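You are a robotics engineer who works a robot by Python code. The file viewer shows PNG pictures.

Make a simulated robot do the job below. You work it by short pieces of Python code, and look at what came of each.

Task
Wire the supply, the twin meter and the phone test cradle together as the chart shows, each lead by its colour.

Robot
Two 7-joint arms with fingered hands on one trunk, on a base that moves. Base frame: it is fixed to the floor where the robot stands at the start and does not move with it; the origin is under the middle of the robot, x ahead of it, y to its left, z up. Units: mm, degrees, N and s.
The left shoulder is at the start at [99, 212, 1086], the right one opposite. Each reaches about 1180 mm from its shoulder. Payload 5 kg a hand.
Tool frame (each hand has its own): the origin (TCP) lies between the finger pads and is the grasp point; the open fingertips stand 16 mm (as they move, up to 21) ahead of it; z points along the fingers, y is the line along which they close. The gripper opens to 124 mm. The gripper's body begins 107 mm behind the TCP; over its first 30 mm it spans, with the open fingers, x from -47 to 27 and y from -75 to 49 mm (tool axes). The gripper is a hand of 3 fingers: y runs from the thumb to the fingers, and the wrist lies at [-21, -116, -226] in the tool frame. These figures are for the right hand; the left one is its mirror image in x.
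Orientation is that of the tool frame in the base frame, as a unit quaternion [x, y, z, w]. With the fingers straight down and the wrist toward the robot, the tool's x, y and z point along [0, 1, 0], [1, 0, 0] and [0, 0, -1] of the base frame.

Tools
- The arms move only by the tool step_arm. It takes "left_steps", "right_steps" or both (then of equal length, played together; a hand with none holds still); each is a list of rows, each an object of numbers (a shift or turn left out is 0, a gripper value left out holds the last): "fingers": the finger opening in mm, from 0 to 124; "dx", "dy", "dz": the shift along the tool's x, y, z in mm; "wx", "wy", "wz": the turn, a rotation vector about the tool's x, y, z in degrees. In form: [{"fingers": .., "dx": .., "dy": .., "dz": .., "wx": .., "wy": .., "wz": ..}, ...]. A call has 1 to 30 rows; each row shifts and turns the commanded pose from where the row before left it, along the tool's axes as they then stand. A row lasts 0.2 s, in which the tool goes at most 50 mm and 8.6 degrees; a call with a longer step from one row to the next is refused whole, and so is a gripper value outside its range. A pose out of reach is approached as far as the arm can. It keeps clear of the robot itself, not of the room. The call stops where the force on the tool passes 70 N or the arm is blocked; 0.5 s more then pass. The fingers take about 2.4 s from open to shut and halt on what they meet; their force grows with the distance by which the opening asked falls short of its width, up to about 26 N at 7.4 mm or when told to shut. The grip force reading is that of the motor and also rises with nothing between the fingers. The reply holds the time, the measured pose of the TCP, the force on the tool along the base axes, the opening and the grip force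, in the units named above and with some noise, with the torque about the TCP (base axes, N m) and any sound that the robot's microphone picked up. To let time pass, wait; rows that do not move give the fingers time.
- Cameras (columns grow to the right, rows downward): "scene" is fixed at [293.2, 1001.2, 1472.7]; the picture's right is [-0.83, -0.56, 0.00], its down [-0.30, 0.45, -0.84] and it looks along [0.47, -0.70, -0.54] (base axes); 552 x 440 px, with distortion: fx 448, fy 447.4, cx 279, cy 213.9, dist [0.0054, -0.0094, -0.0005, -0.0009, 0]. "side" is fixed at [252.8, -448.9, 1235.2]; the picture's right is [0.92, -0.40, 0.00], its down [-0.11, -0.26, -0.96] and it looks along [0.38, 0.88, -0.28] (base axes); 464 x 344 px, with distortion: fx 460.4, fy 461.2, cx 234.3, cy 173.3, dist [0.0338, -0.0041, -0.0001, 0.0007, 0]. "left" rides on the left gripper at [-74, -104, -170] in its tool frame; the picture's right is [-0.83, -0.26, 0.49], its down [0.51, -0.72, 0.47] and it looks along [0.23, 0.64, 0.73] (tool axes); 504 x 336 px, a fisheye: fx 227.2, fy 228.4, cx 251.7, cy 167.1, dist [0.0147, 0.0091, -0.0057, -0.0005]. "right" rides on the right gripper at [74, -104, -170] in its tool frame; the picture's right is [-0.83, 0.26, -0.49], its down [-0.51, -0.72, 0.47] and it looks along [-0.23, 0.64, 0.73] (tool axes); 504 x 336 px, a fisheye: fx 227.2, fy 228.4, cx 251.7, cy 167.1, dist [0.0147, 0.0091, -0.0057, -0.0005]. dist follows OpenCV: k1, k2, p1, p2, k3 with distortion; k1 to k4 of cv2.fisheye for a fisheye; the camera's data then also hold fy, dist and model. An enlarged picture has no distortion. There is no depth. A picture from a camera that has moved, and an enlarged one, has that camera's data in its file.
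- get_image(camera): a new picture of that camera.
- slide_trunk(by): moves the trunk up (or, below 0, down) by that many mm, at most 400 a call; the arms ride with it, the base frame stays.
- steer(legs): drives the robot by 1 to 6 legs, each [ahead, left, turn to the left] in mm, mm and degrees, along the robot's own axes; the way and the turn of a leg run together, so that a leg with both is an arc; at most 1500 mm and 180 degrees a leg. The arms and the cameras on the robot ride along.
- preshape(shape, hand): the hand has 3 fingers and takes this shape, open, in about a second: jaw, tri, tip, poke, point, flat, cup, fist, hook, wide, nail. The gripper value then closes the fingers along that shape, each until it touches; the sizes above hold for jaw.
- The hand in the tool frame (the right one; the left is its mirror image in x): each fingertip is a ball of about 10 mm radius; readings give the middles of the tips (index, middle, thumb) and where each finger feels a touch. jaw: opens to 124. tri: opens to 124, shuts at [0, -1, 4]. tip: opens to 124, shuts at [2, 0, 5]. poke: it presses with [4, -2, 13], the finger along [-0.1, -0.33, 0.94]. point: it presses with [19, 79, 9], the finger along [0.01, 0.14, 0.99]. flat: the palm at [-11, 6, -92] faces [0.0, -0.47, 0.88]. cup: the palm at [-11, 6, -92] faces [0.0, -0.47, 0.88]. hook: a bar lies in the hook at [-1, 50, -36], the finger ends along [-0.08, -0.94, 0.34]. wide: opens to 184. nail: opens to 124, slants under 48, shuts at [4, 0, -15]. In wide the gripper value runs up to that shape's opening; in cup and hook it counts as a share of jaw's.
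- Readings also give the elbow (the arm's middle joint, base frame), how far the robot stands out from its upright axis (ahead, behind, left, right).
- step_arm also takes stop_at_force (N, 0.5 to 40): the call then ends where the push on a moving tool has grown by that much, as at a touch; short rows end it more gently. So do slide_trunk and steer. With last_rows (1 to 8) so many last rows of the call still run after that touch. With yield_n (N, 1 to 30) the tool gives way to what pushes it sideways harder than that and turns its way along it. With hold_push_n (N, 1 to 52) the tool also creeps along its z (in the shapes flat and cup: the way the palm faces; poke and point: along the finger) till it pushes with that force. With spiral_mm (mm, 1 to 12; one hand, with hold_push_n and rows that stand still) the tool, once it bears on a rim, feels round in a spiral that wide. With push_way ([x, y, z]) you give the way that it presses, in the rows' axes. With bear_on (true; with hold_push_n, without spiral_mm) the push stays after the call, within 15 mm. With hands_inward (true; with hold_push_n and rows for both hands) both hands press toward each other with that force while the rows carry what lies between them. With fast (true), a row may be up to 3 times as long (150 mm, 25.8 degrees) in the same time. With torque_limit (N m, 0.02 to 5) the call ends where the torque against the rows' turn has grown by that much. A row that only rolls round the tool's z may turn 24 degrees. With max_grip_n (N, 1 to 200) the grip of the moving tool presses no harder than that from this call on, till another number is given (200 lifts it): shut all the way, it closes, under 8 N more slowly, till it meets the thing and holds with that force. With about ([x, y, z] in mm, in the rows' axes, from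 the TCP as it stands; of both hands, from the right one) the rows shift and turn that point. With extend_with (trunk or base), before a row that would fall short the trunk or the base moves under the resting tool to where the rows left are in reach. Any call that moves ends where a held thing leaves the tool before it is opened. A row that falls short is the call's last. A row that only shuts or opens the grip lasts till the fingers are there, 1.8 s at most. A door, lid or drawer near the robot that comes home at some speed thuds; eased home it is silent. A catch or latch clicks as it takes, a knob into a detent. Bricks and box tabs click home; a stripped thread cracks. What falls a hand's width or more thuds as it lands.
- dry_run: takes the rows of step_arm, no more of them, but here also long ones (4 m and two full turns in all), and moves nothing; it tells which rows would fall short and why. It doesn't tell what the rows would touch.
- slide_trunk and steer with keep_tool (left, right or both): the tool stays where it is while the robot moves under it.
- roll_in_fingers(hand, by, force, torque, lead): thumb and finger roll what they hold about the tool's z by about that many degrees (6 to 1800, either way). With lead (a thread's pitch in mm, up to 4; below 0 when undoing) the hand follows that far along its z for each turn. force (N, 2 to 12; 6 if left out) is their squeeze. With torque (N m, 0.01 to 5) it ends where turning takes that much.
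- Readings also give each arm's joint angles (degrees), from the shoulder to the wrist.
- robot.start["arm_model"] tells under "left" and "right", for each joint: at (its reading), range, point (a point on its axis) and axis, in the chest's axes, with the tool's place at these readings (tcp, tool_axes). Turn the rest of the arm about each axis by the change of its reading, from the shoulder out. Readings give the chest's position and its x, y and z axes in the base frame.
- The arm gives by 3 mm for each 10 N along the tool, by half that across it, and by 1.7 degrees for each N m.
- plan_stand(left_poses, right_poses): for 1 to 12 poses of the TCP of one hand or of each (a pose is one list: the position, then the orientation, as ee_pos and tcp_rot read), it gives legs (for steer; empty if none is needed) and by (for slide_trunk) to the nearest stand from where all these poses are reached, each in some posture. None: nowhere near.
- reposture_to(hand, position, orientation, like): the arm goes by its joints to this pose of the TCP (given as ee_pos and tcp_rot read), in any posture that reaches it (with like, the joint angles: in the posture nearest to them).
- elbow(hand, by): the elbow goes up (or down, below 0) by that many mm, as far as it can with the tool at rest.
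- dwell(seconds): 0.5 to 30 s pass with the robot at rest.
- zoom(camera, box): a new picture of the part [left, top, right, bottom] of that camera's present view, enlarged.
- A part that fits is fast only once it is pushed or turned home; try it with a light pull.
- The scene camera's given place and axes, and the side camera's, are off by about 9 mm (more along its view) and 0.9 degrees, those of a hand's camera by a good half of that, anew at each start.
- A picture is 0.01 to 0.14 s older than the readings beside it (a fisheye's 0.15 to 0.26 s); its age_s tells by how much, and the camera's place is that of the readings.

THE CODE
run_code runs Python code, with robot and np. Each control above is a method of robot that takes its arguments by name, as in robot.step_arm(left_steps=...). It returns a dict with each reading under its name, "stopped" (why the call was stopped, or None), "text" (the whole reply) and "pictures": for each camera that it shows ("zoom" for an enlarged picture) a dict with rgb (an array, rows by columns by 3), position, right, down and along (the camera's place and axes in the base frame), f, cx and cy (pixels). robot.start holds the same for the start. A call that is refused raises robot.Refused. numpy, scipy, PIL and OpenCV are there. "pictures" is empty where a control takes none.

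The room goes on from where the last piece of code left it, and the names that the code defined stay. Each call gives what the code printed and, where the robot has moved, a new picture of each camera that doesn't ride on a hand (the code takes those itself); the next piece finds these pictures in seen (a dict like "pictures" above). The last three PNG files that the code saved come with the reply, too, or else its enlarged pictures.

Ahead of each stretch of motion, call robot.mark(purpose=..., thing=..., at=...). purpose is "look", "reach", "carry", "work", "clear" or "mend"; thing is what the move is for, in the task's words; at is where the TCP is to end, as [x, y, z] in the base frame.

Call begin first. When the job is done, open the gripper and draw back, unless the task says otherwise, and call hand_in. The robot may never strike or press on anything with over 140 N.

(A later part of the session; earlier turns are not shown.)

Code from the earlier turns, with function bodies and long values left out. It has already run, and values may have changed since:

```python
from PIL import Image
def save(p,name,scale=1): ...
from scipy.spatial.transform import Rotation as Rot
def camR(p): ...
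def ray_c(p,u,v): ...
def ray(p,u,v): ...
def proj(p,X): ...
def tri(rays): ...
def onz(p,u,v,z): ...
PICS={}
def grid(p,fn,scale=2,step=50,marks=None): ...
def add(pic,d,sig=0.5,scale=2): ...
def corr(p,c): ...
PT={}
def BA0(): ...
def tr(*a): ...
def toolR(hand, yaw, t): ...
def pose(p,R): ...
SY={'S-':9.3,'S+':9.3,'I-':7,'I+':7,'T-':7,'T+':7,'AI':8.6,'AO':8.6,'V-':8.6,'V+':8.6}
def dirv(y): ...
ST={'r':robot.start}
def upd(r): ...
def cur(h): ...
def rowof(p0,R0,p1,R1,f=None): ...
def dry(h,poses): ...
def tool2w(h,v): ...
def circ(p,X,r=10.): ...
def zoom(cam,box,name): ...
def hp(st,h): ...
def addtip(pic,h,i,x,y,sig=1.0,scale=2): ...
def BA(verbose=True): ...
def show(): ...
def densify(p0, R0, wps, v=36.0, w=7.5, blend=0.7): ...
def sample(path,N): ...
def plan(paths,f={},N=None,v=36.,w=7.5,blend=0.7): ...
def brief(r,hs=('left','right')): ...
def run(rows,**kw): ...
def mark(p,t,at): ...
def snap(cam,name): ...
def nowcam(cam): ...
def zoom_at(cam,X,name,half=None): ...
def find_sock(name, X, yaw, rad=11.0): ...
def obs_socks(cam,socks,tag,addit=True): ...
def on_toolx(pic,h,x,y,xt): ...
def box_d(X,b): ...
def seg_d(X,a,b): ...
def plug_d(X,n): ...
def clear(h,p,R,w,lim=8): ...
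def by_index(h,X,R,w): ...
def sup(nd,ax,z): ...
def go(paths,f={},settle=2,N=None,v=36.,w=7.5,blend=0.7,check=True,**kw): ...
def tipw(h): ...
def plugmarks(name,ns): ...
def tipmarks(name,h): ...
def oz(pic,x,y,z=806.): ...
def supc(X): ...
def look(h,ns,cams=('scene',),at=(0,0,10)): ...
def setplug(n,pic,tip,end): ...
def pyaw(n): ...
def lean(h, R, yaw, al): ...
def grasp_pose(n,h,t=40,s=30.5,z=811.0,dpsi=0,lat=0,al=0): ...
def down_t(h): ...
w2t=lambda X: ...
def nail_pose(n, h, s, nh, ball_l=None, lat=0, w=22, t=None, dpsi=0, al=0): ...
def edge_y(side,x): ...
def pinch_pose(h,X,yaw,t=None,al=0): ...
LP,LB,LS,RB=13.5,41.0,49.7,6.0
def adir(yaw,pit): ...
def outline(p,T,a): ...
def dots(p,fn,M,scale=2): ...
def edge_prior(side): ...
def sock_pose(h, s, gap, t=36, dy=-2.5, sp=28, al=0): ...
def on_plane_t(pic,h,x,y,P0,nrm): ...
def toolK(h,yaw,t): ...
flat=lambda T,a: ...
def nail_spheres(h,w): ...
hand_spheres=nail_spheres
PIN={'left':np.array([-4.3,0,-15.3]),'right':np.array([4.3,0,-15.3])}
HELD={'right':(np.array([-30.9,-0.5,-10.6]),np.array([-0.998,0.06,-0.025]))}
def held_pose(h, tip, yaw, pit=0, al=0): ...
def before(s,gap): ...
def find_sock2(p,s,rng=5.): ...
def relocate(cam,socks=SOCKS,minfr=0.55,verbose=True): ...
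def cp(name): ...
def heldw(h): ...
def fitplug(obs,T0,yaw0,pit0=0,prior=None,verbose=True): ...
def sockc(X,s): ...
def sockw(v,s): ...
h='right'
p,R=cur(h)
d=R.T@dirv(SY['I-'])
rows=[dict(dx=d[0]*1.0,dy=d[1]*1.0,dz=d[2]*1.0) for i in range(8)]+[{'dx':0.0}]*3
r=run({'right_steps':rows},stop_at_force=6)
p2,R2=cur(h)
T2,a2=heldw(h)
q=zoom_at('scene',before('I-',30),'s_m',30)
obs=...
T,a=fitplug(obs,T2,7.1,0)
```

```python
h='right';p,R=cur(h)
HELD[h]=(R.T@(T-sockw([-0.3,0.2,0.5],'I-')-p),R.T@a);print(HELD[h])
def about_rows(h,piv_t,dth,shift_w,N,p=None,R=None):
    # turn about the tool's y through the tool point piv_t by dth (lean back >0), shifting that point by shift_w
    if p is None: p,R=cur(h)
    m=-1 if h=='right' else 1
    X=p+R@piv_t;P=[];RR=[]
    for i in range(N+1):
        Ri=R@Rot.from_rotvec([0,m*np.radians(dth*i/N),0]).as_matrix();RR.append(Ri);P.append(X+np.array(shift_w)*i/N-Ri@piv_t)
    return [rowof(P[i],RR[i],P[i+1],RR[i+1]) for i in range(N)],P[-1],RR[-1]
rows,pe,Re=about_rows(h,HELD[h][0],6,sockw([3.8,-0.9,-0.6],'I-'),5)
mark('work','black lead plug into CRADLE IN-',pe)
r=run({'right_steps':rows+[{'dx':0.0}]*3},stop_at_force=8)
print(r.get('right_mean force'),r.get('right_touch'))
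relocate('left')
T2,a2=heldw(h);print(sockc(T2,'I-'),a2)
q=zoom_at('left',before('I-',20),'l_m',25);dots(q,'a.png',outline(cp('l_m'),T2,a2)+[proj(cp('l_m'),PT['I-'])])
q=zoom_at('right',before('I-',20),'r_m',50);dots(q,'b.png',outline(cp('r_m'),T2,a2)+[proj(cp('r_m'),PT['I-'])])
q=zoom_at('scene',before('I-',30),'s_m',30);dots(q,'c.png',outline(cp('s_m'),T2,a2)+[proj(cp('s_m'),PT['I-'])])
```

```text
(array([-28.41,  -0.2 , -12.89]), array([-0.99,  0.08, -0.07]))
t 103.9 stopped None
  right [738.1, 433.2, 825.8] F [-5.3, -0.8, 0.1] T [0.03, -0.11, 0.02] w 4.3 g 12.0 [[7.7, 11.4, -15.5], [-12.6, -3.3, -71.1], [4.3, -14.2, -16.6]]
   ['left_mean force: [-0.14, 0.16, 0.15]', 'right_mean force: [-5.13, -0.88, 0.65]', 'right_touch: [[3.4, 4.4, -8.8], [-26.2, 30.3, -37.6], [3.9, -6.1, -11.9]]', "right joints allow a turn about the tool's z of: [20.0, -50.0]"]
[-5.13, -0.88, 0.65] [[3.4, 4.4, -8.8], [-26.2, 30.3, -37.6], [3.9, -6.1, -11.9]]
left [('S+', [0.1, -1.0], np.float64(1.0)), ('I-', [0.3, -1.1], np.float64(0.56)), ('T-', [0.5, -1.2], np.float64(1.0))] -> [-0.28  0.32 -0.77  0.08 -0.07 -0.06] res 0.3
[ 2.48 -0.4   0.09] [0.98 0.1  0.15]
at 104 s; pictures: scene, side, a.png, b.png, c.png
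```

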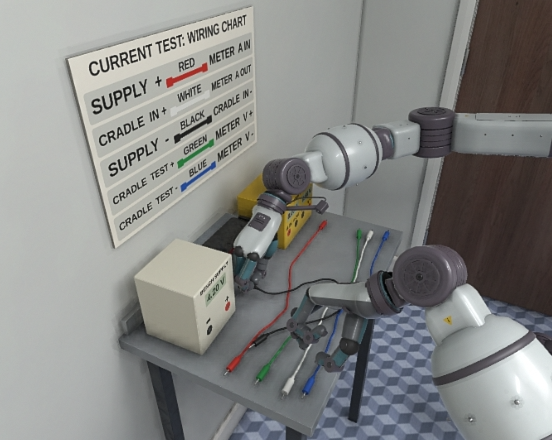

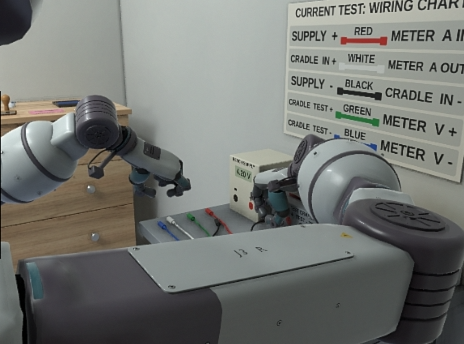

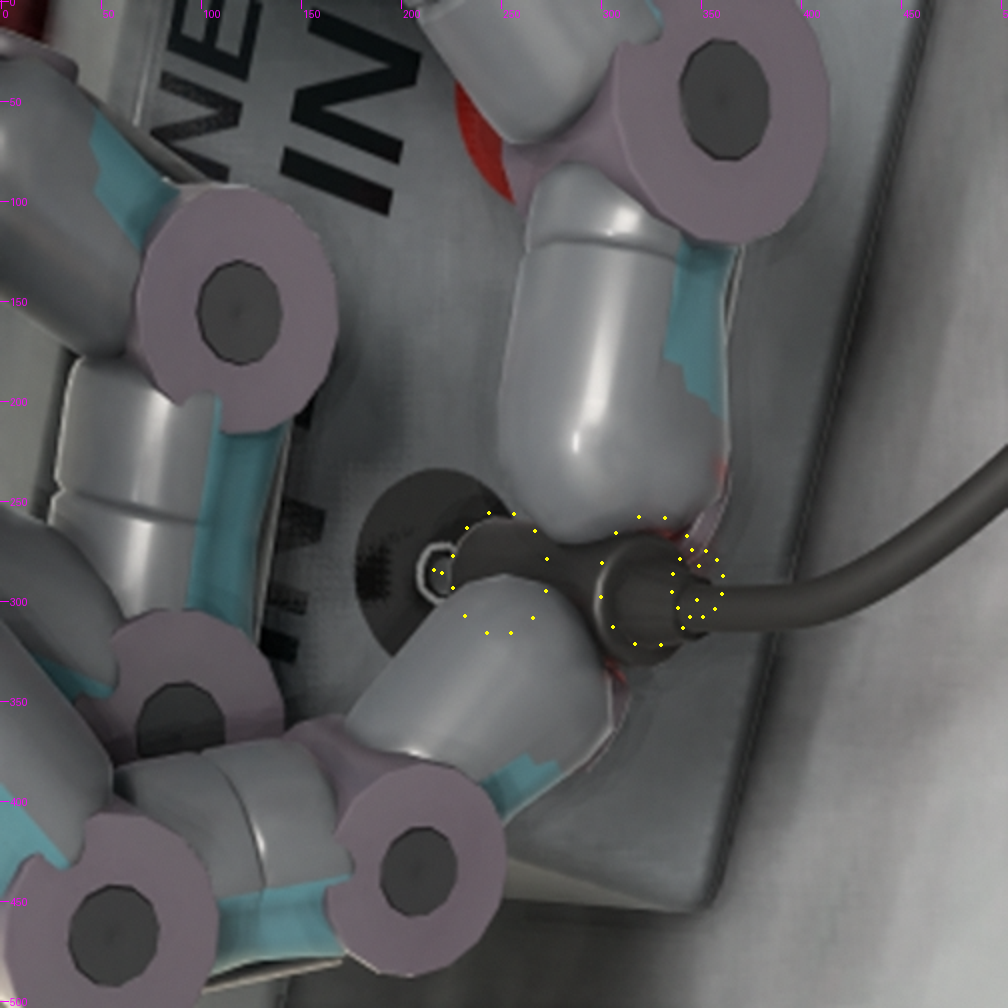

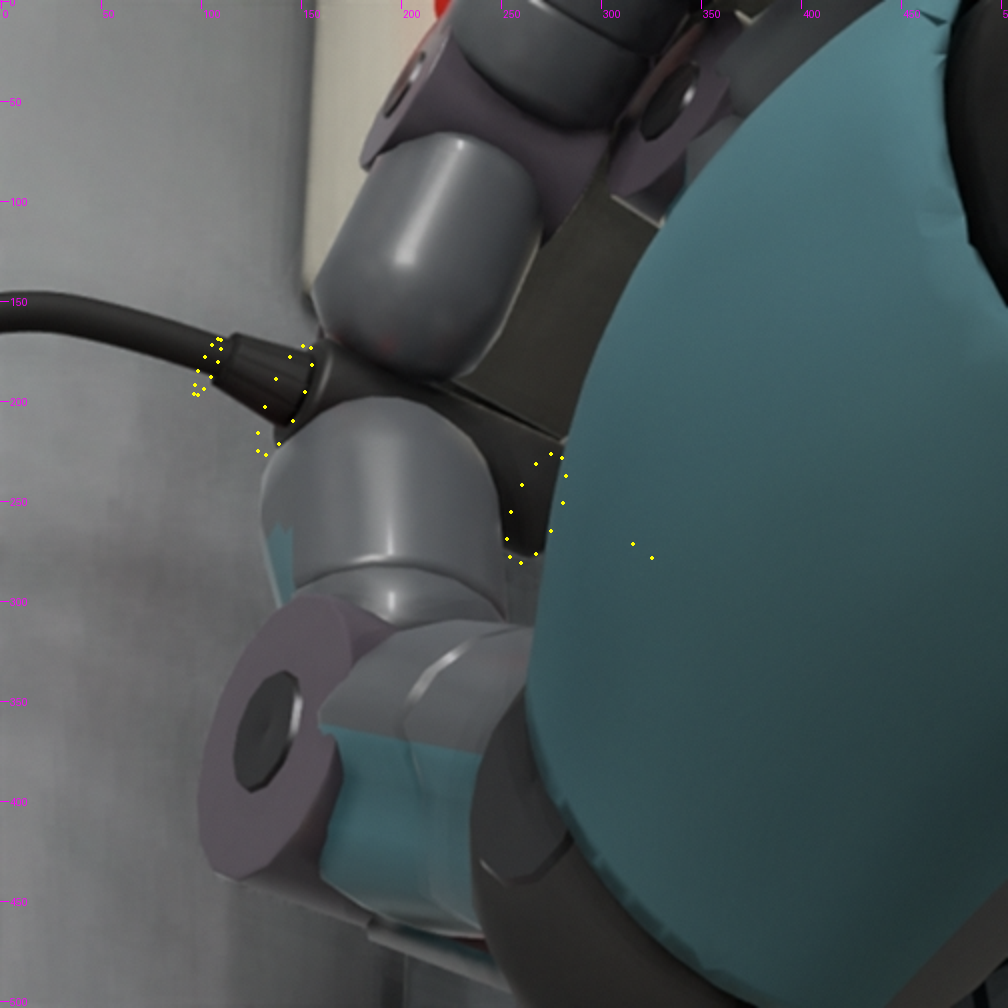

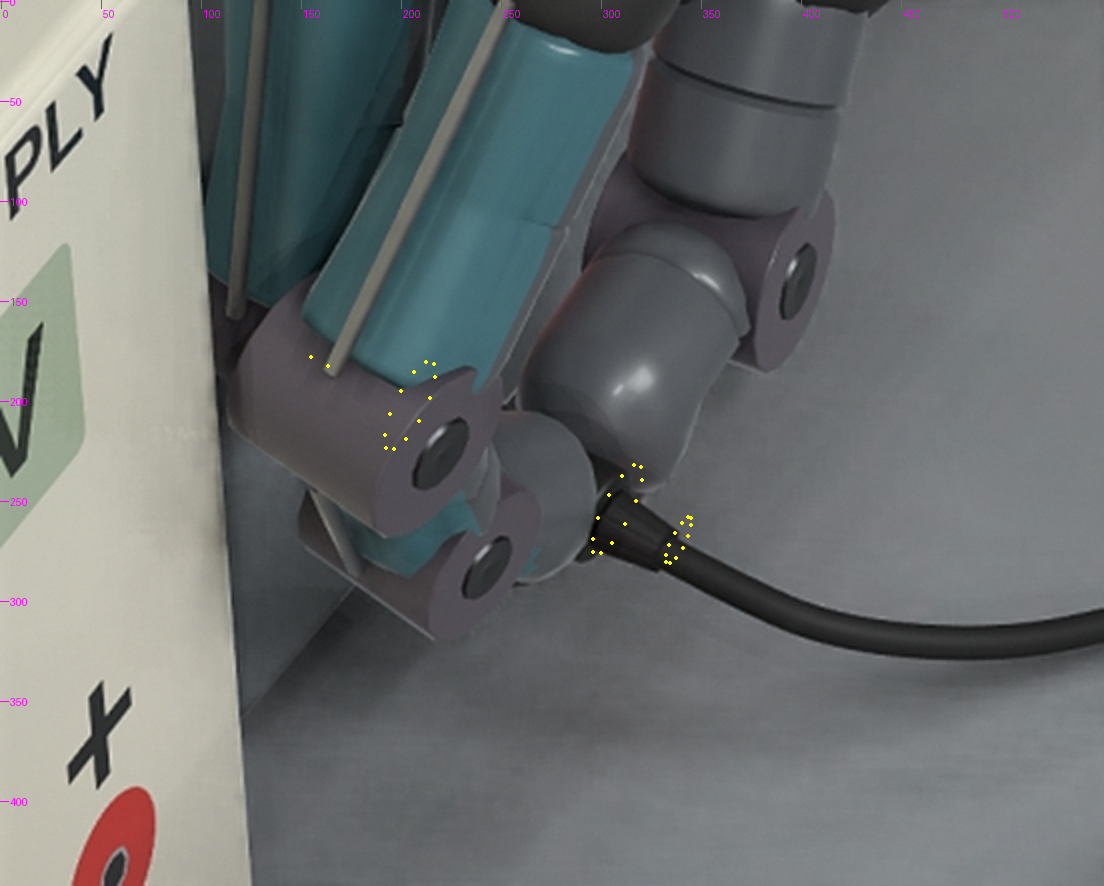

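```python
h='right'
obs=[('l_m','b',594,598),('l_m','b',640,531),('l_m','b',640,666),('l_m','f',453,575),('l_m','f',505,517),('s_m',LS,668,550),('s_m','b',582,562),('r_m',LS,226,357,1.0)]
T,a=fitplug(obs,T2,7.1,6,prior=lambda T,a:sockc(T,'I-')[1:]/0.5)
print(sockc(T,'I-'),sockc(T-a*33,'I-'))
p,R=cur(h);piv=np.array([4,-1,-11.5])
c=sockc(T-a*33,'I-');sh=np.array([13.5-33,0,0])-c+[1.0,0,0];print(sh)
rows,pe,Re=about_rows(h,piv,17,sockw(sh,'I-'),10)
print(robot.dry_run(right_steps=rows)['text']);print(clear(h,pe,Re,4,4))
```

```text
tip [766.23 431.05 839.79] yaw 3.9 pitch 8.9 sd [0.36 0.33 0.41 0.59 0.68]
  res l/b:[0.1] l/b:[1.2] l/b:[0.9] l/f:[-0.1] l/f:[0.7] s/49.7:[-0.3, 0.1] s/b:[1.0] r/49.7:[-0.9, 0.9]
[ 2.88 -0.33 -0.01] [-29.67   1.49  -5.1 ]
[11.17 -1.49  5.1 ]
every row is in reach
right fingertips at the last pose, as now bent (base frame): [[742.0, 440.0, 847.0], [743.0, 411.0, 901.0], [746.0, 416.0, 842.0]]
[(-1.3, 'mpip', 'cradle'), (0.3, 'mdip', 'cradle'), (2.2, 'pip', 'supply')]
at 104 s; pictures: scene, side
```

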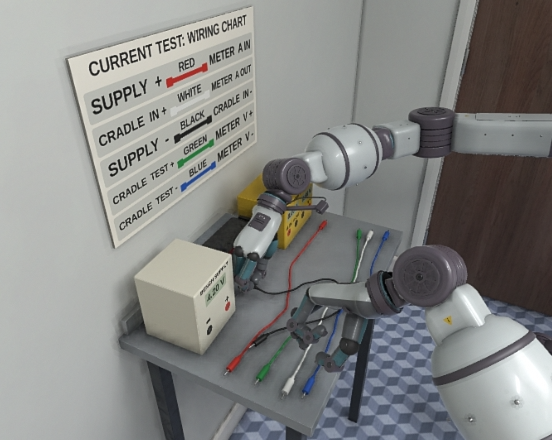

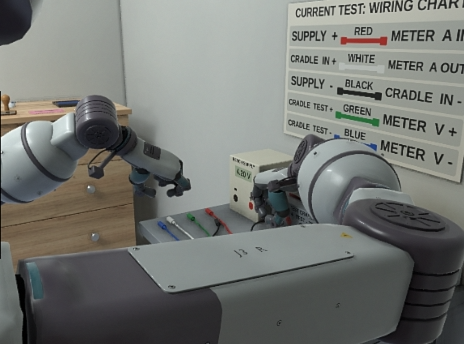

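```python
print(clear(h,p,R,4,4));print(hand_spheres(h,4))
for dth in (20,24,28):
    print(dth)
    for fr in (0.25,0.5,0.75,1):
        _,pe,Re=about_rows(h,piv,dth*fr,sockw(sh*fr,'I-'),3);print('  ',fr,clear(h,pe,Re,4,4))
```

```text
[(2.2, 'mpip', 'cradle'), (2.6, 'mdip', 'cradle'), (3.3, 'pip', 'supply')]
{'ib': (array([  5. ,  11.5, -14.7]), 10), 'inail': (array([ 5. ,  7.5, -5.5]), 2.5), 'imid': (array([  5.5,  19. , -18.5]), 10), 'dip': (array([  6.,  27., -22.]), 11.5), 'pip': (array([  7.,  49., -46.]), 12), 'mcp': (array([ 10,  40, -99]), 14), 'mpip': (array([-14,  40, -36]), 12.5), 'mmcp': (array([-17,  38, -99]), 14), 'palm': (array([ -28,    9, -116]), 15), 'palm2': (array([ -29,  -20, -130]), 16), 'palm3': (array([  10,    0, -120]), 16), 'mdip': (array([-13.5,   3. , -38. ]), 11.5), 'tb': (array([  3.3, -12. , -16. ]), 11), 'tnail': (array([ 3.3, -6.5, -5.5]), 2.5), 'tmid': (array([  2.6, -25. , -20. ]), 11), 'tip': (array([  2., -38., -24.]), 12), 'tmp': (array([  2., -50., -65.]), 16), 'tbase': (array([   9,  -40, -100]), 21), 'body': (array([ -15,  -55, -150]), 40), 'cam': (array([  74, -104, -170]), 28), 'wrist': (array([ -21, -116, -226]), 60)}
20
   0.25 [(1.5, 'mpip', 'cradle'), (2.3, 'mdip', 'cradle'), (3.4, 'pip', 'supply')]
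   0.5 [(0.9, 'mpip', 'cradle'), (2.1, 'mdip', 'cradle'), (3.5, 'pip', 'supply')]
   0.75 [(0.4, 'mpip', 'cradle'), (2.0, 'mdip', 'cradle'), (3.4, 'pip', 'supply')]
   1 [(-0.1, 'mpip', 'cradle'), (1.9, 'mdip', 'cradle'), (3.3, 'pip', 'supply')]
24
   0.25 [(1.9, 'mpip', 'cradle'), (2.8, 'mdip', 'cradle'), (3.9, 'pip', 'supply')]
   0.5 [(1.6, 'mpip', 'cradle'), (3.2, 'mdip', 'cradle')]
   0.75 [(1.6, 'mpip', 'cradle'), (3.6, 'mdip', 'cradle')]
   1 [(1.7, 'mpip', 'cradle')]
28
   0.25 [(2.2, 'mpip', 'cradle'), (3.3, 'mdip', 'cradle')]
   0.5 [(2.4, 'mpip', 'cradle')]
   0.75 [(2.9, 'mpip', 'cradle')]
   1 [(3.5, 'mpip', 'cradle')]
at 104 s; pictures: none, as the robot has not moved
```

```python
rows,pe,Re=about_rows(h,piv,29,sockw(sh,'I-'),11)
print(robot.dry_run(right_steps=rows)['text'])
mark('work','black lead plug into CRADLE IN-',pe)
r=run({'right_steps':rows+[{'dx':0.0}]*3},stop_at_force=12)
relocate('left')
T2=PT['I-']+dirv(SY['I-'])*13.5;a2=dirv(SY['I-'])
p2,R2=cur(h);print(sockc(p2+R2@piv,'I-'),np.degrees(Rot.from_matrix(R.T@R2).as_rotvec()))
q=zoom_at('left',before('I-',20),'l_m',25);dots(q,'a.png',outline(cp('l_m'),T2,a2)+[proj(cp('l_m'),PT['I-'])])
q=zoom_at('right',before('I-',20),'r_m',50);dots(q,'b.png',outline(cp('r_m'),T2,a2)+[proj(cp('r_m'),PT['I-'])])
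q=zoom_at('scene',before('I-',30),'s_m',30);dots(q,'c.png',outline(cp('s_m'),T2,a2)+[proj(cp('s_m'),PT['I-'])])
```

```text
every row is in reach
right fingertips at the last pose, as now bent (base frame): [[742.0, 439.0, 846.0], [730.0, 410.0, 898.0], [745.0, 415.0, 841.0]]
t 106.9 stopped None
  right [755.0, 433.3, 836.0] F [-3.5, 1.0, -0.6] T [-0.05, -0.02, 0.03] w 4.3 g 12.5 [[7.7, 11.4, -15.5], [-12.6, -3.3, -71.1], [4.9, -14.6, -14.3]]
   ['left_mean force: [0.14, 0.01, 0.07]', 'right_mean force: [-4.05, 0.9, -0.55]', 'right_touch: [[1.8, 4.1, -6.9], -, [3.2, -8.6, -9.7]]', "right joints allow a turn about the tool's z of: [120.0, -10.0]"]
left [('S+', [0.1, -1.0], np.float64(1.0)), ('T-', [0.5, -1.1], np.float64(0.72))] -> [-0.27  0.45 -0.88  0.08 -0.07 -0.05] res 0.3
[-17.68   0.92   3.25] [  0.21 -28.73  -0.02]
at 107 s; pictures: scene, side, a.png, b.png, c.png
```

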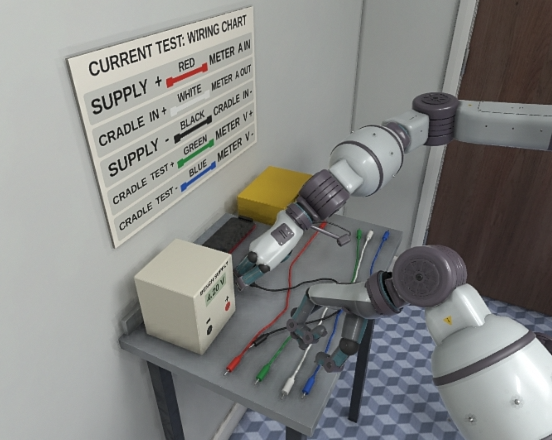

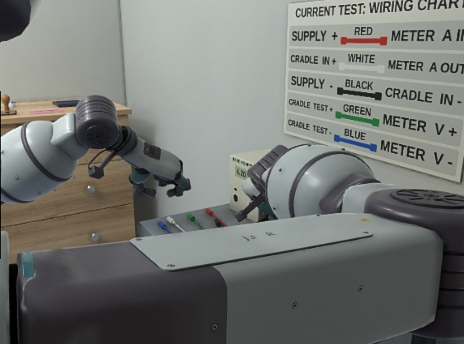

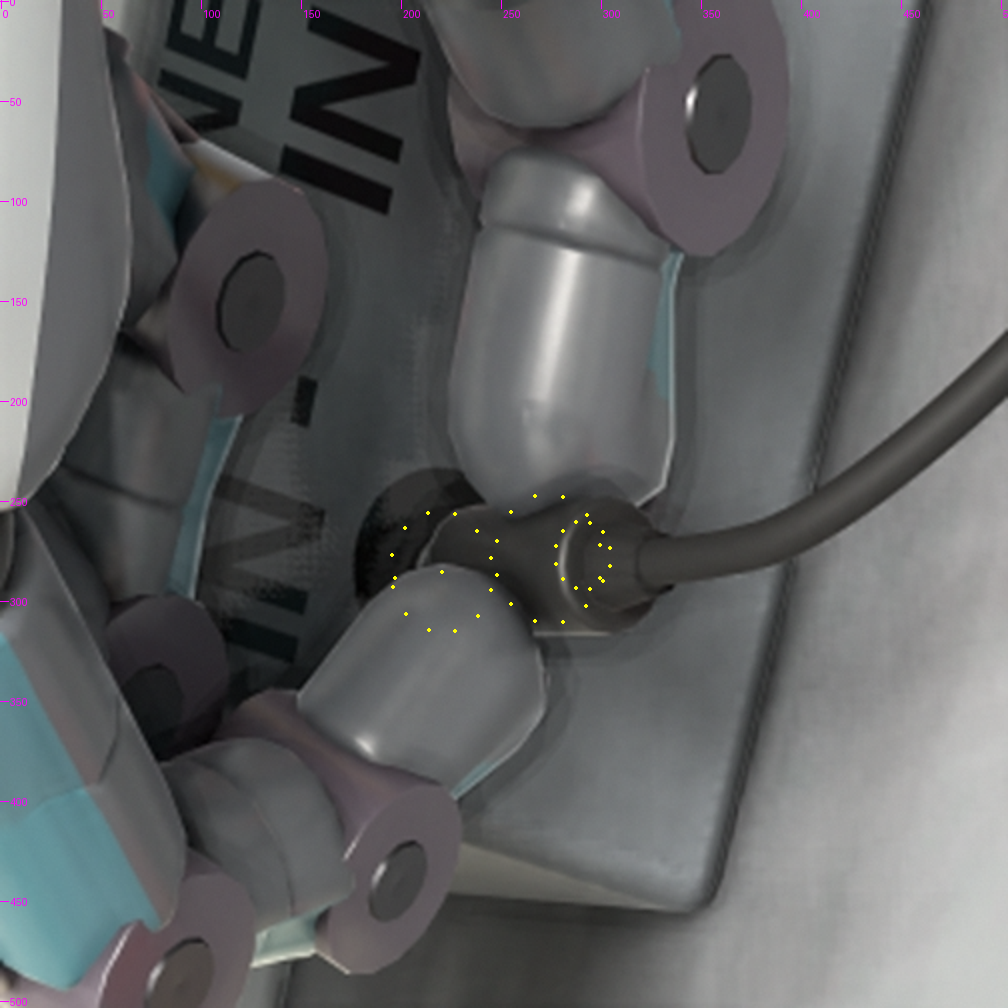

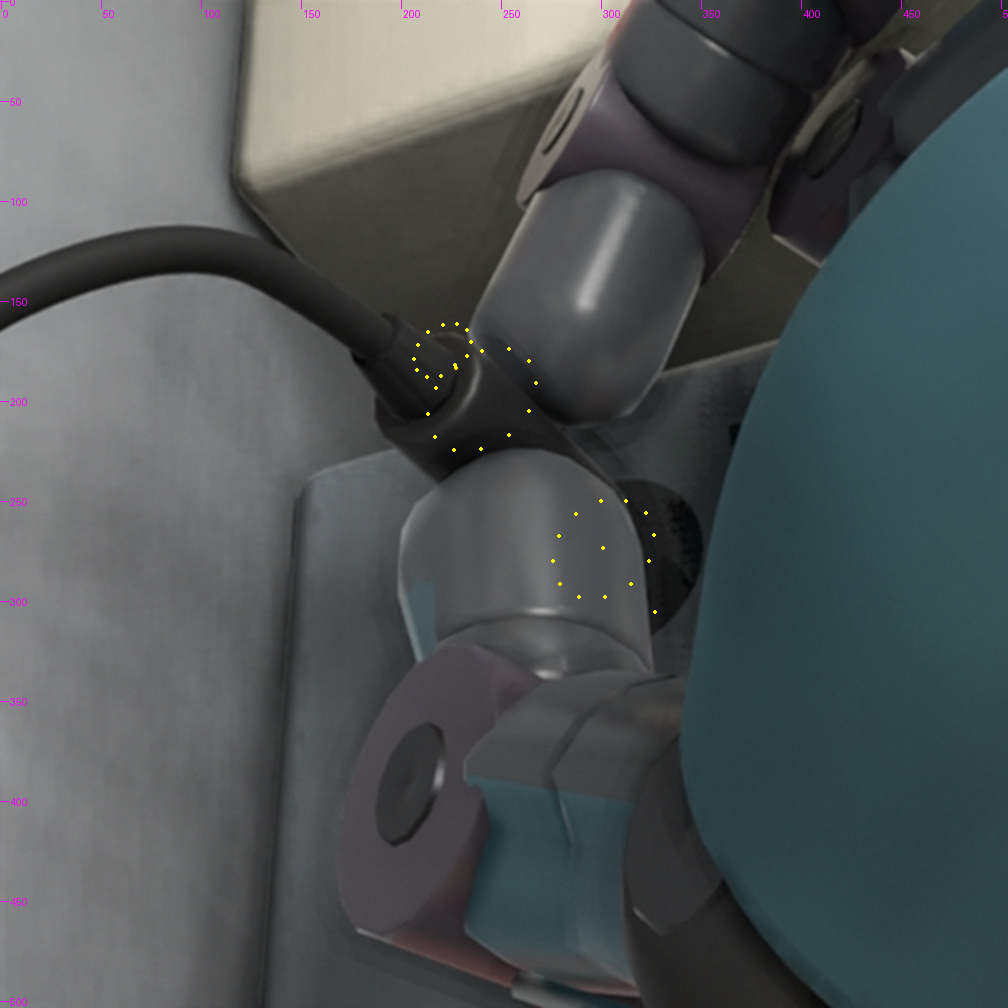

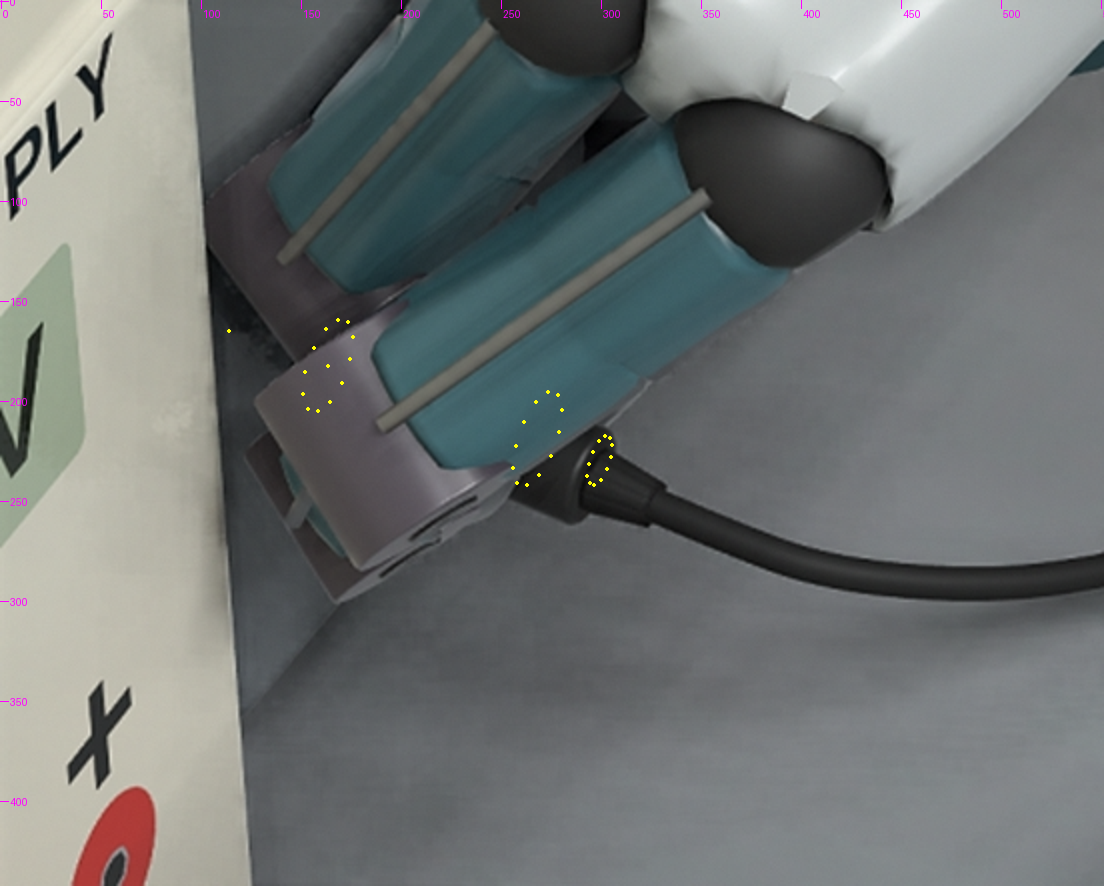

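```python
relocate('right',socks=['T-','T+','S+','I+']);
obs=[('l_m','b',558,566),('l_m','b',612,496),('l_m','b',612,634),('l_m','f',421,560),('l_m','f',470,507),('s_m',LS,657,506),('s_m','b',575,523),('s_m','b',606,428),('r_m',LS,375,338,0.6),('r_m','b',376,410,0.6)]
T,a=fitplug(obs,T2-a2*6,7.1,3,prior=lambda T,a:sockc(T,'I-')[1:]/0.7)
print(sockc(T,'I-'),sockc(T-a*33,'I-'))
dots(PICS['l_m'],'a.png',outline(cp('l_m'),T,a)+[proj(cp('l_m'),PT['I-'])])
dots(PICS['r_m'],'b.png',outline(cp('r_m'),T,a)+[proj(cp('r_m'),PT['I-'])])
dots(PICS['s_m'],'c.png',outline(cp('s_m'),T,a)+[proj(cp('s_m'),PT['I-'])])
p,R=cur(h)
for c in ST['r']['right_touch']:
    if not isinstance(c,str) and c is not None: print(c,sockc(p+R@np.array(c),'I-'))
for c in ST['r']['right_fingertips']: print(c,sockc(p+R@np.array(c),'I-'))
print(R.T@(T-p),R.T@a)
```

```text
right [('T-', [-1.2, 1.1], np.float64(1.0)), ('S+', [-3.2, 1.0], np.float64(1.0))] -> [-0.71 -0.89 -0.35  0.19 -0.08  0.07] res 0.2
tip [769.43 431.75 840.93] yaw 7.4 pitch 6.1 sd [0.32 0.41 0.42 0.64 0.66]
  res l/b:[-0.3] l/b:[1.1] l/b:[1.7] l/f:[1.3] l/f:[0.3] s/49.7:[-0.3, -0.4] s/b:[0.7] s/b:[1.4] r/49.7:[0.1, -0.1] r/b:[0.4]
[ 6.14 -0.03  1.13] [-26.67  -0.22  -2.39]
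[1.8, 4.1, -6.9] [-13.03   6.29   1.97]
[3.2, -8.6, -9.7] [-16.46  -6.21   0.22]
[7.7, 11.4, -15.5] [-22.24  12.83   7.84]
[-12.6, -3.3, -71.1] [-36.56 -15.63  59.84]
[4.9, -14.6, -14.3] [-20.74 -12.54   1.53]
[-14.97  -1.1    3.09] [-0.88  0.09  0.46]
at 107 s; pictures: a.png, b.png, c.png
```

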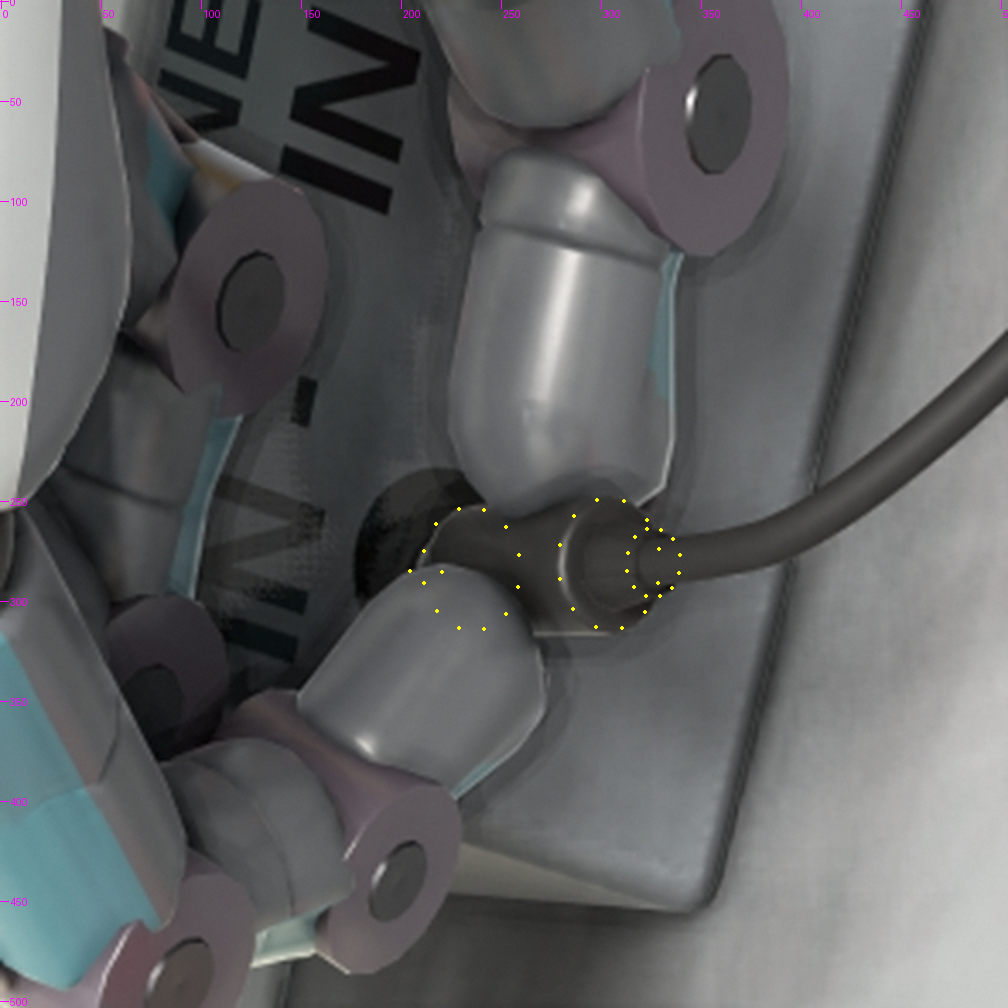

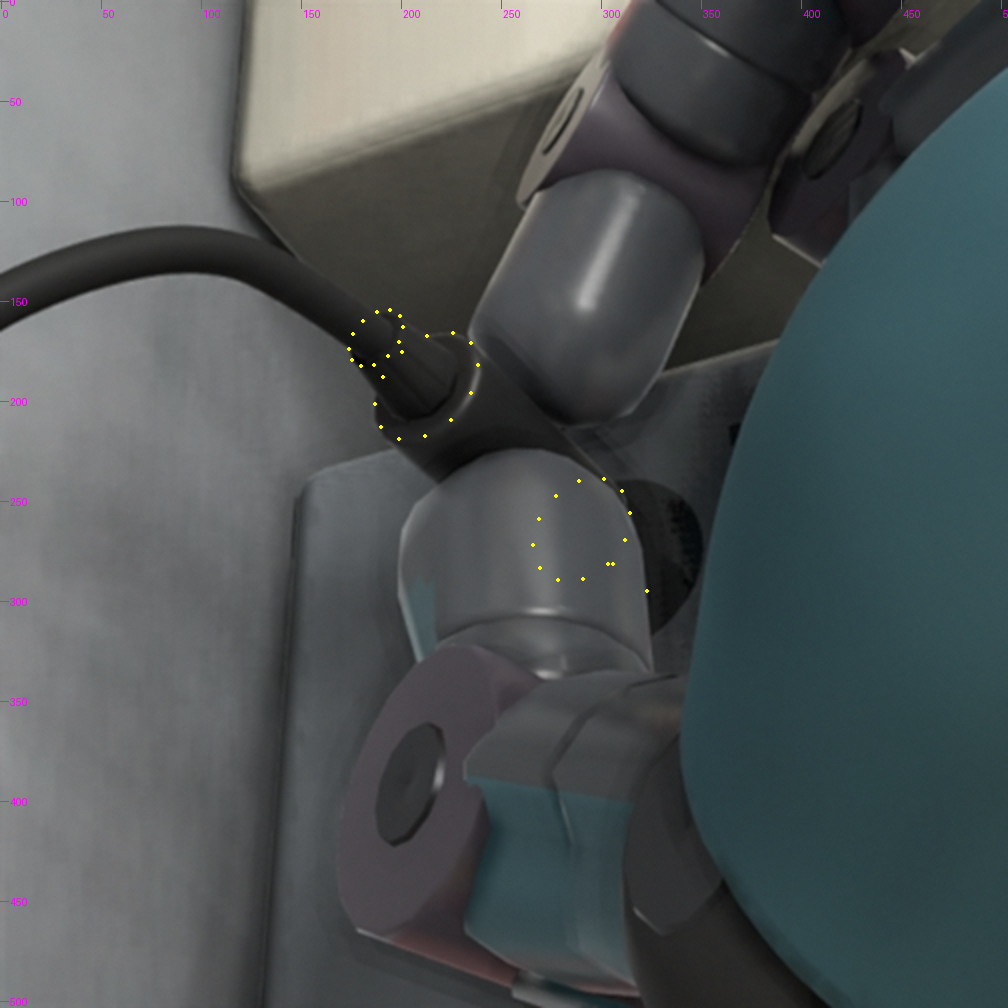

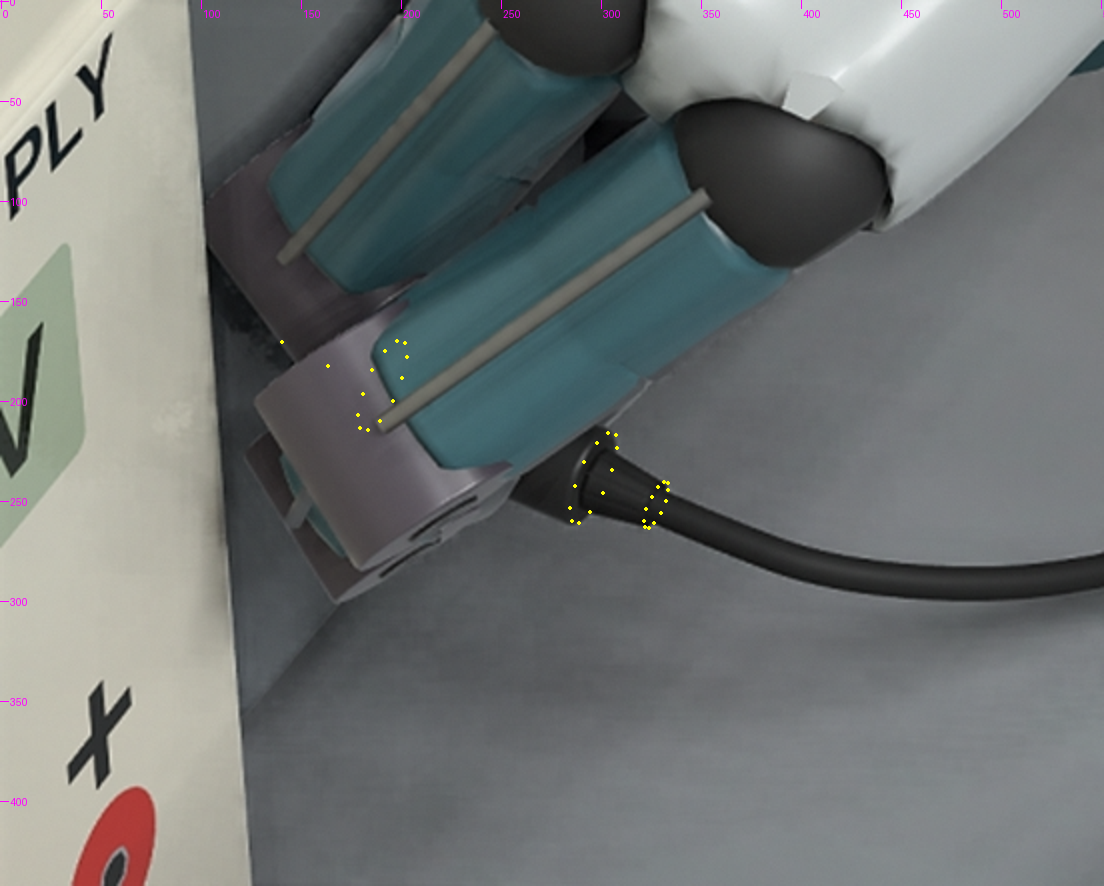

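```python
print(PIN)
h='right';p,R=cur(h)
Rt=lean(h,toolR(h,7.1,36),7.1,15)
print(np.degrees(Rot.from_matrix(R.T@Rt).as_rotvec()))
G=np.array([5,-1.5,-13.0])
X=T-a*36;pe=X-Rt@G;print(pe,R.T@(pe-p))
print(clear(h,pe,Rt,13,5))
pf=PT['I-']+dirv(7.1)*(13.5-36)-Rt@G
print(clear(h,pf,Rt,4,6))
```

```text
{'left': array([ -4.3,   0. , -15.3]), 'right': array([  4.3,   0. , -15.3])}
[-1.77 -2.76 -2.79]
[745.11 431.95 830.16] [11.33 -2.2  -0.72]
[]
[(5.0, 'mpip', 'supply')]
at 107 s; pictures: none, as the robot has not moved
```

```python
mark('mend','black lead plug: take it further back to press it home',pe)
rows=[{'fingers':14.0},{'dx':0.0}]
P=[p+(pe-p)*i/3 for i in range(4)];rv=Rot.from_matrix(R.T@Rt).as_rotvec();RR=[R@Rot.from_rotvec(rv*i/3).as_matrix() for i in range(4)]
rows+=[rowof(P[i],RR[i],P[i+1],RR[i+1]) for i in range(3)]+[{'dx':0.0}]*2
r=run({'right_steps':rows})
relocate('left')
q=zoom_at('left',before('I-',20),'l_m',25);dots(q,'a.png',outline(cp('l_m'),T,a)+[proj(cp('l_m'),PT['I-'])])
q=zoom_at('right',before('I-',20),'r_m',50);dots(q,'b.png',outline(cp('r_m'),T,a)+[proj(cp('r_m'),PT['I-'])])
q=zoom_at('scene',before('I-',30),'s_m',30);dots(q,'c.png',outline(cp('s_m'),T,a)+[proj(cp('s_m'),PT['I-'])])
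p,R=cur(h)
for c in ST['r']['right_fingertips']: print(c,sockc(p+R@np.array(c),'I-'))
```

```text
t 109.7 stopped None
  right [746.8, 430.7, 828.2] F [-0.4, -0.1, -1.3] T [-0.01, -0.01, -0.01] w 14.8 g 0.0 [[5.9, 17.6, -14.9], [-12.6, -5.1, -56.6], [3.6, -17.6, -17.2]]
   ['left_mean force: [-0.3, 0.03, -0.17]', 'right_mean force: [0.22, 0.03, 0.15]', "right joints allow a turn about the tool's z of: [130.0, -10.0]"]
left [('S+', [0.1, -1.1], np.float64(1.0))] -> [-0.33 -0.09 -0.05  0.03 -0.09 -0.02] res 0.0
[5.9, 17.6, -14.9] [-29.95  16.51   1.27]
[-12.6, -5.1, -56.6] [-39.56 -16.98  38.44]
[3.6, -17.6, -17.2] [-29.51 -18.31  -4.78]
at 110 s; pictures: scene, side, a.png, b.png, c.png
```

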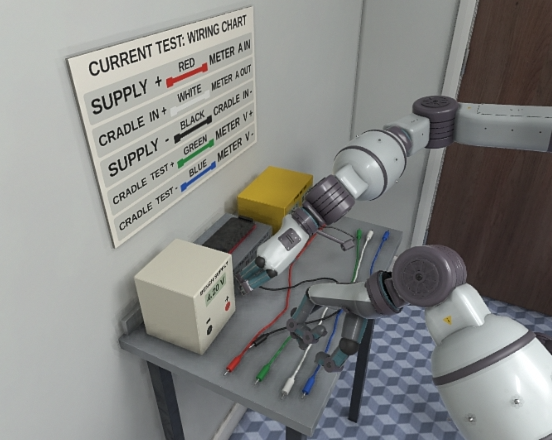

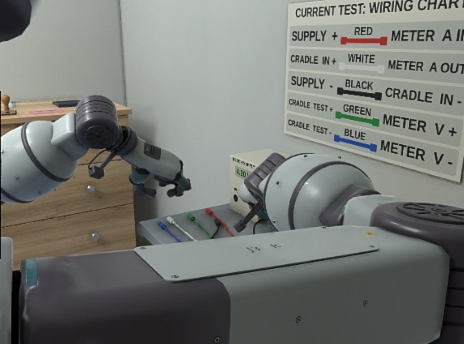

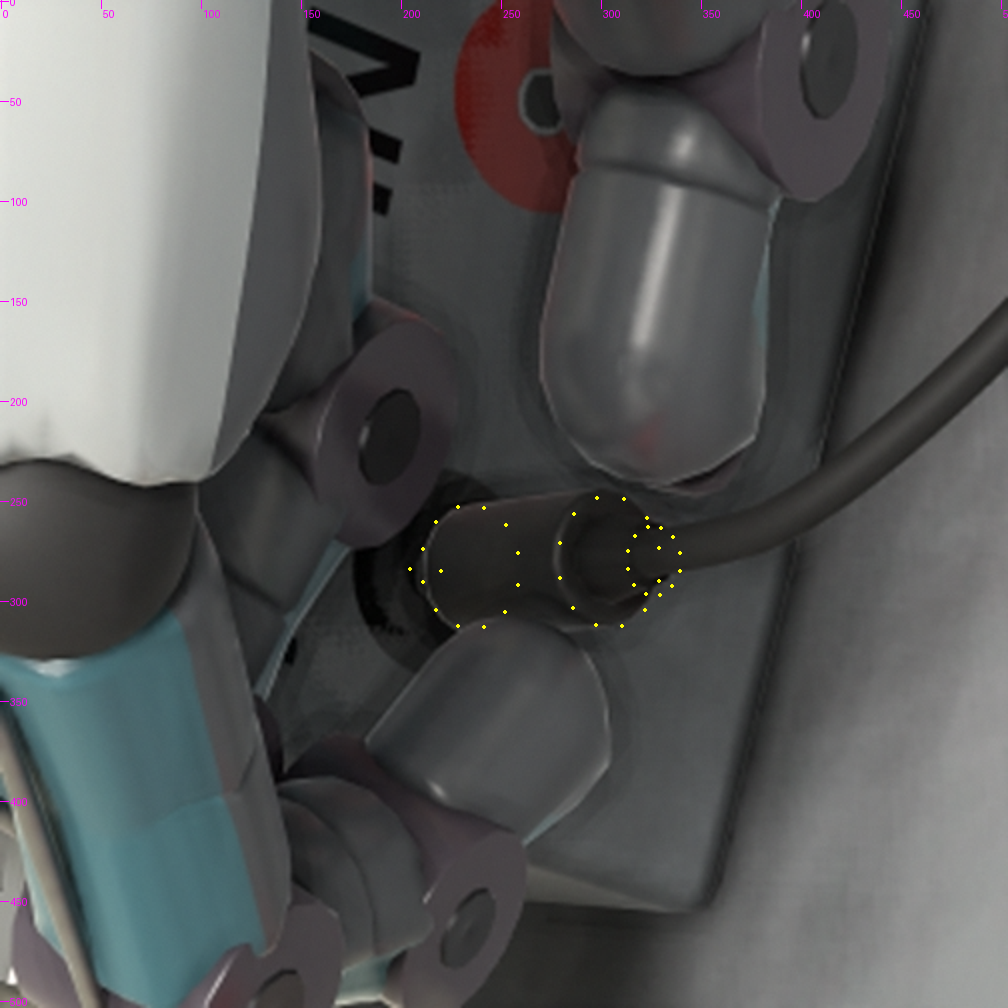

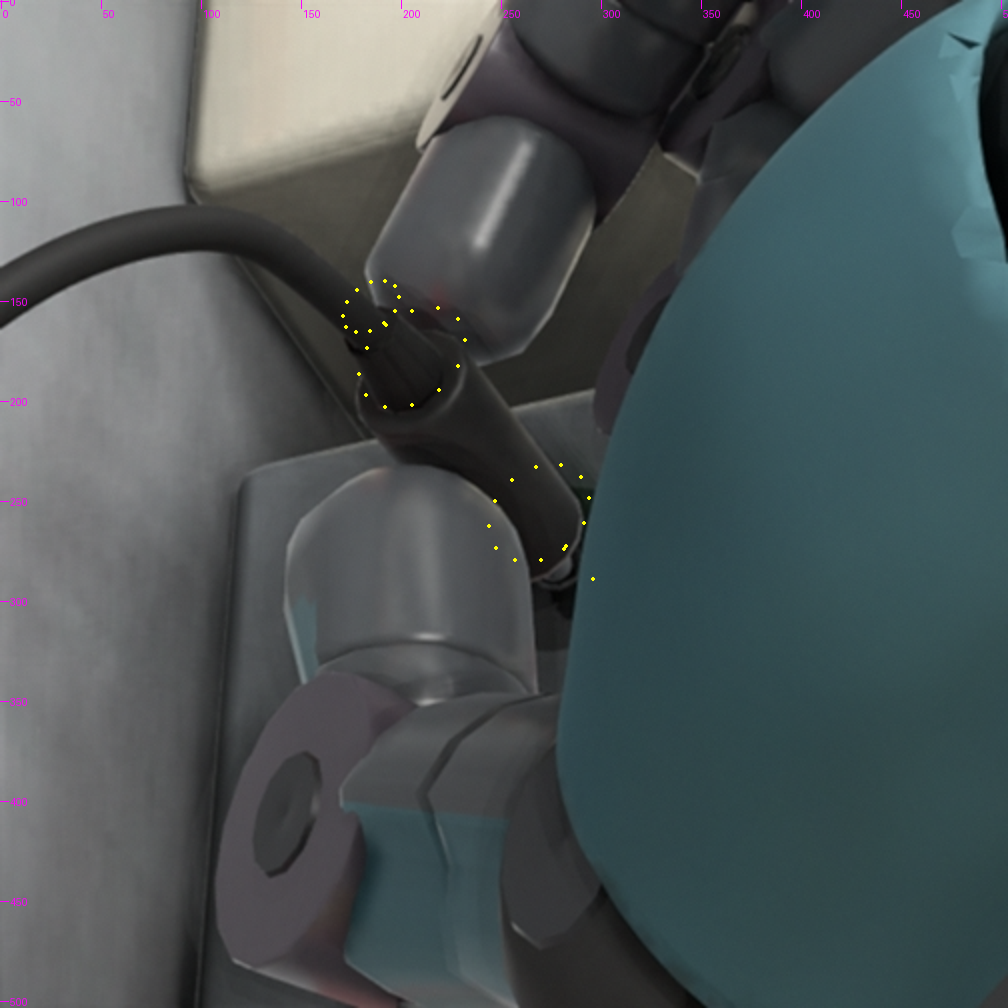

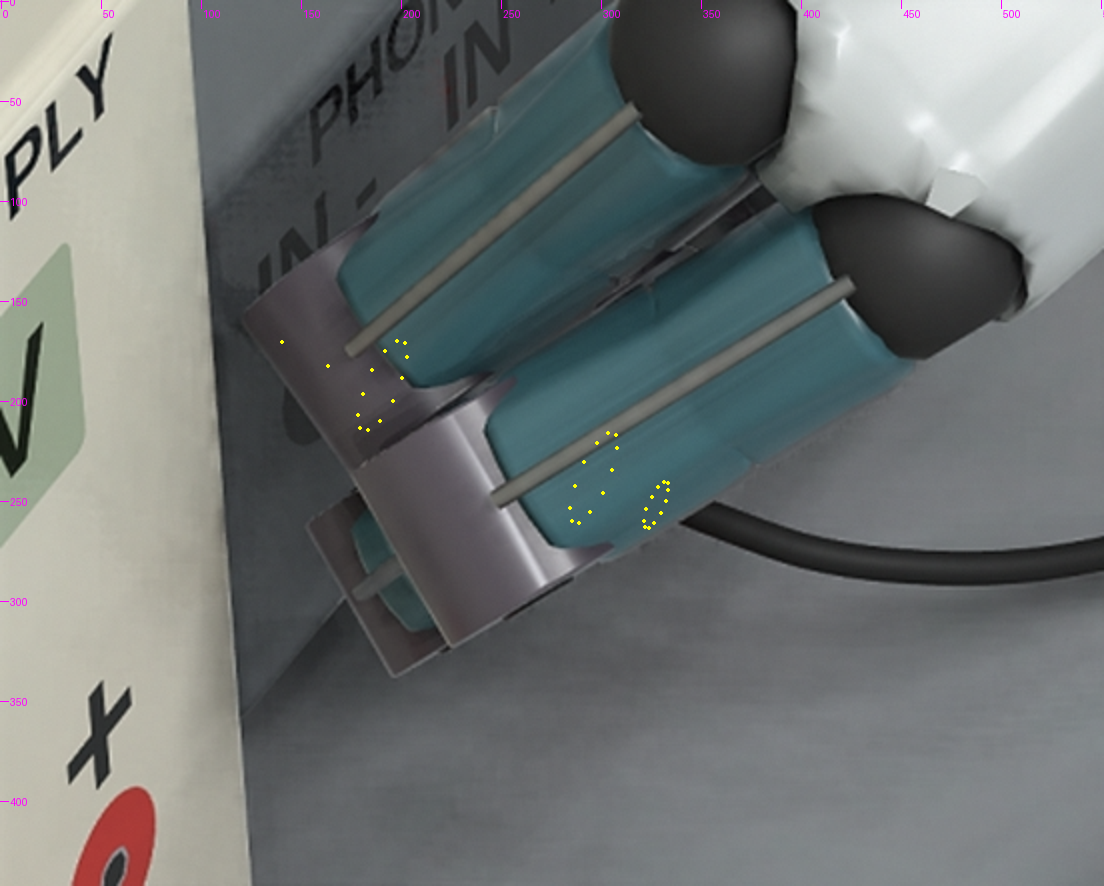

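```python
mark('work','black lead plug into CRADLE IN-',p+dirv(7.1)*8)
r=run({'right_steps':[{'fingers':0.0},{'dx':0.0}]},max_grip_n=20)
p,R=cur(h)
def shift_rows(h,vs):
    R=cur(h)[1];return [dict(zip(('dx','dy','dz'),map(float,R.T@np.array(v)))) for v in vs]
vs=[sockw(v,'I-') for v in [(1,0,1),(1.5,0,0.8),(1.5,0,0.4),(1.5,0,0),(1.5,0,0),(1.5,0,0),(1.5,0,0),(1,0,0)]]
r=run({'right_steps':shift_rows(h,vs)+[{'dx':0.0}]*3},stop_at_force=16)
p2,R2=cur(h);print(sockc(p2,'I-')-sockc(p,'I-'))
relocate('left')
T2=PT['I-']+dirv(SY['I-'])*13.5;a2=dirv(SY['I-'])
q=zoom_at('left',before('I-',20),'l_m',25);dots(q,'a.png',outline(cp('l_m'),T2,a2)+[proj(cp('l_m'),PT['I-'])])
q=zoom_at('right',before('I-',20),'r_m',50);dots(q,'b.png',outline(cp('r_m'),T2,a2)+[proj(cp('r_m'),PT['I-'])])
q=zoom_at('scene',before('I-',30),'s_m',30);dots(q,'c.png',outline(cp('s_m'),T2,a2)+[proj(cp('s_m'),PT['I-'])])
```

```text
t 110.8 stopped None
  right [747.1, 430.5, 827.9] F [2.5, -0.1, 0.5] T [0.0, 0.02, -0.03] w 7.3 g 19.3 [[6.6, 11.8, -15.4], [-12.8, -4.7, -61.6], [3.5, -14.1, -17.0]]
   ['left_mean force: [-0.14, 0.1, -0.07]', 'right_mean force: [0.42, -0.23, 0.09]', 'right_touch: [[5.8, 5.9, -15.7], -, [3.6, -6.1, -17.3]]', "right joints allow a turn about the tool's z of: [130.0, -10.0]"]
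t 113.2 stopped None
  right [751.4, 432.9, 831.4] F [-11.2, -1.5, -1.2] T [0.05, -0.07, 0.01] w 7.4 g 20.2 [[6.6, 11.8, -15.4], [-13.6, -1.2, -71.5], [5.2, -13.1, -17.7]]
   ['left_mean force: [-0.05, 0.16, -0.15]', 'right_mean force: [-11.03, -1.62, -1.26]', 'right_touch: [[5.9, 5.8, -16.4], -, [4.6, -5.7, -16.4]]', "right joints allow a turn about the tool's z of: [130.0, -10.0]"]
[4.56 1.85 3.5 ]
left [('S+', [1.0, -0.2], np.float64(1.0))] -> [ 0.02 -0.33 -0.09  0.1   0.    0.01] res 0.0
at 113 s; pictures: scene, side, a.png, b.png, c.png
```

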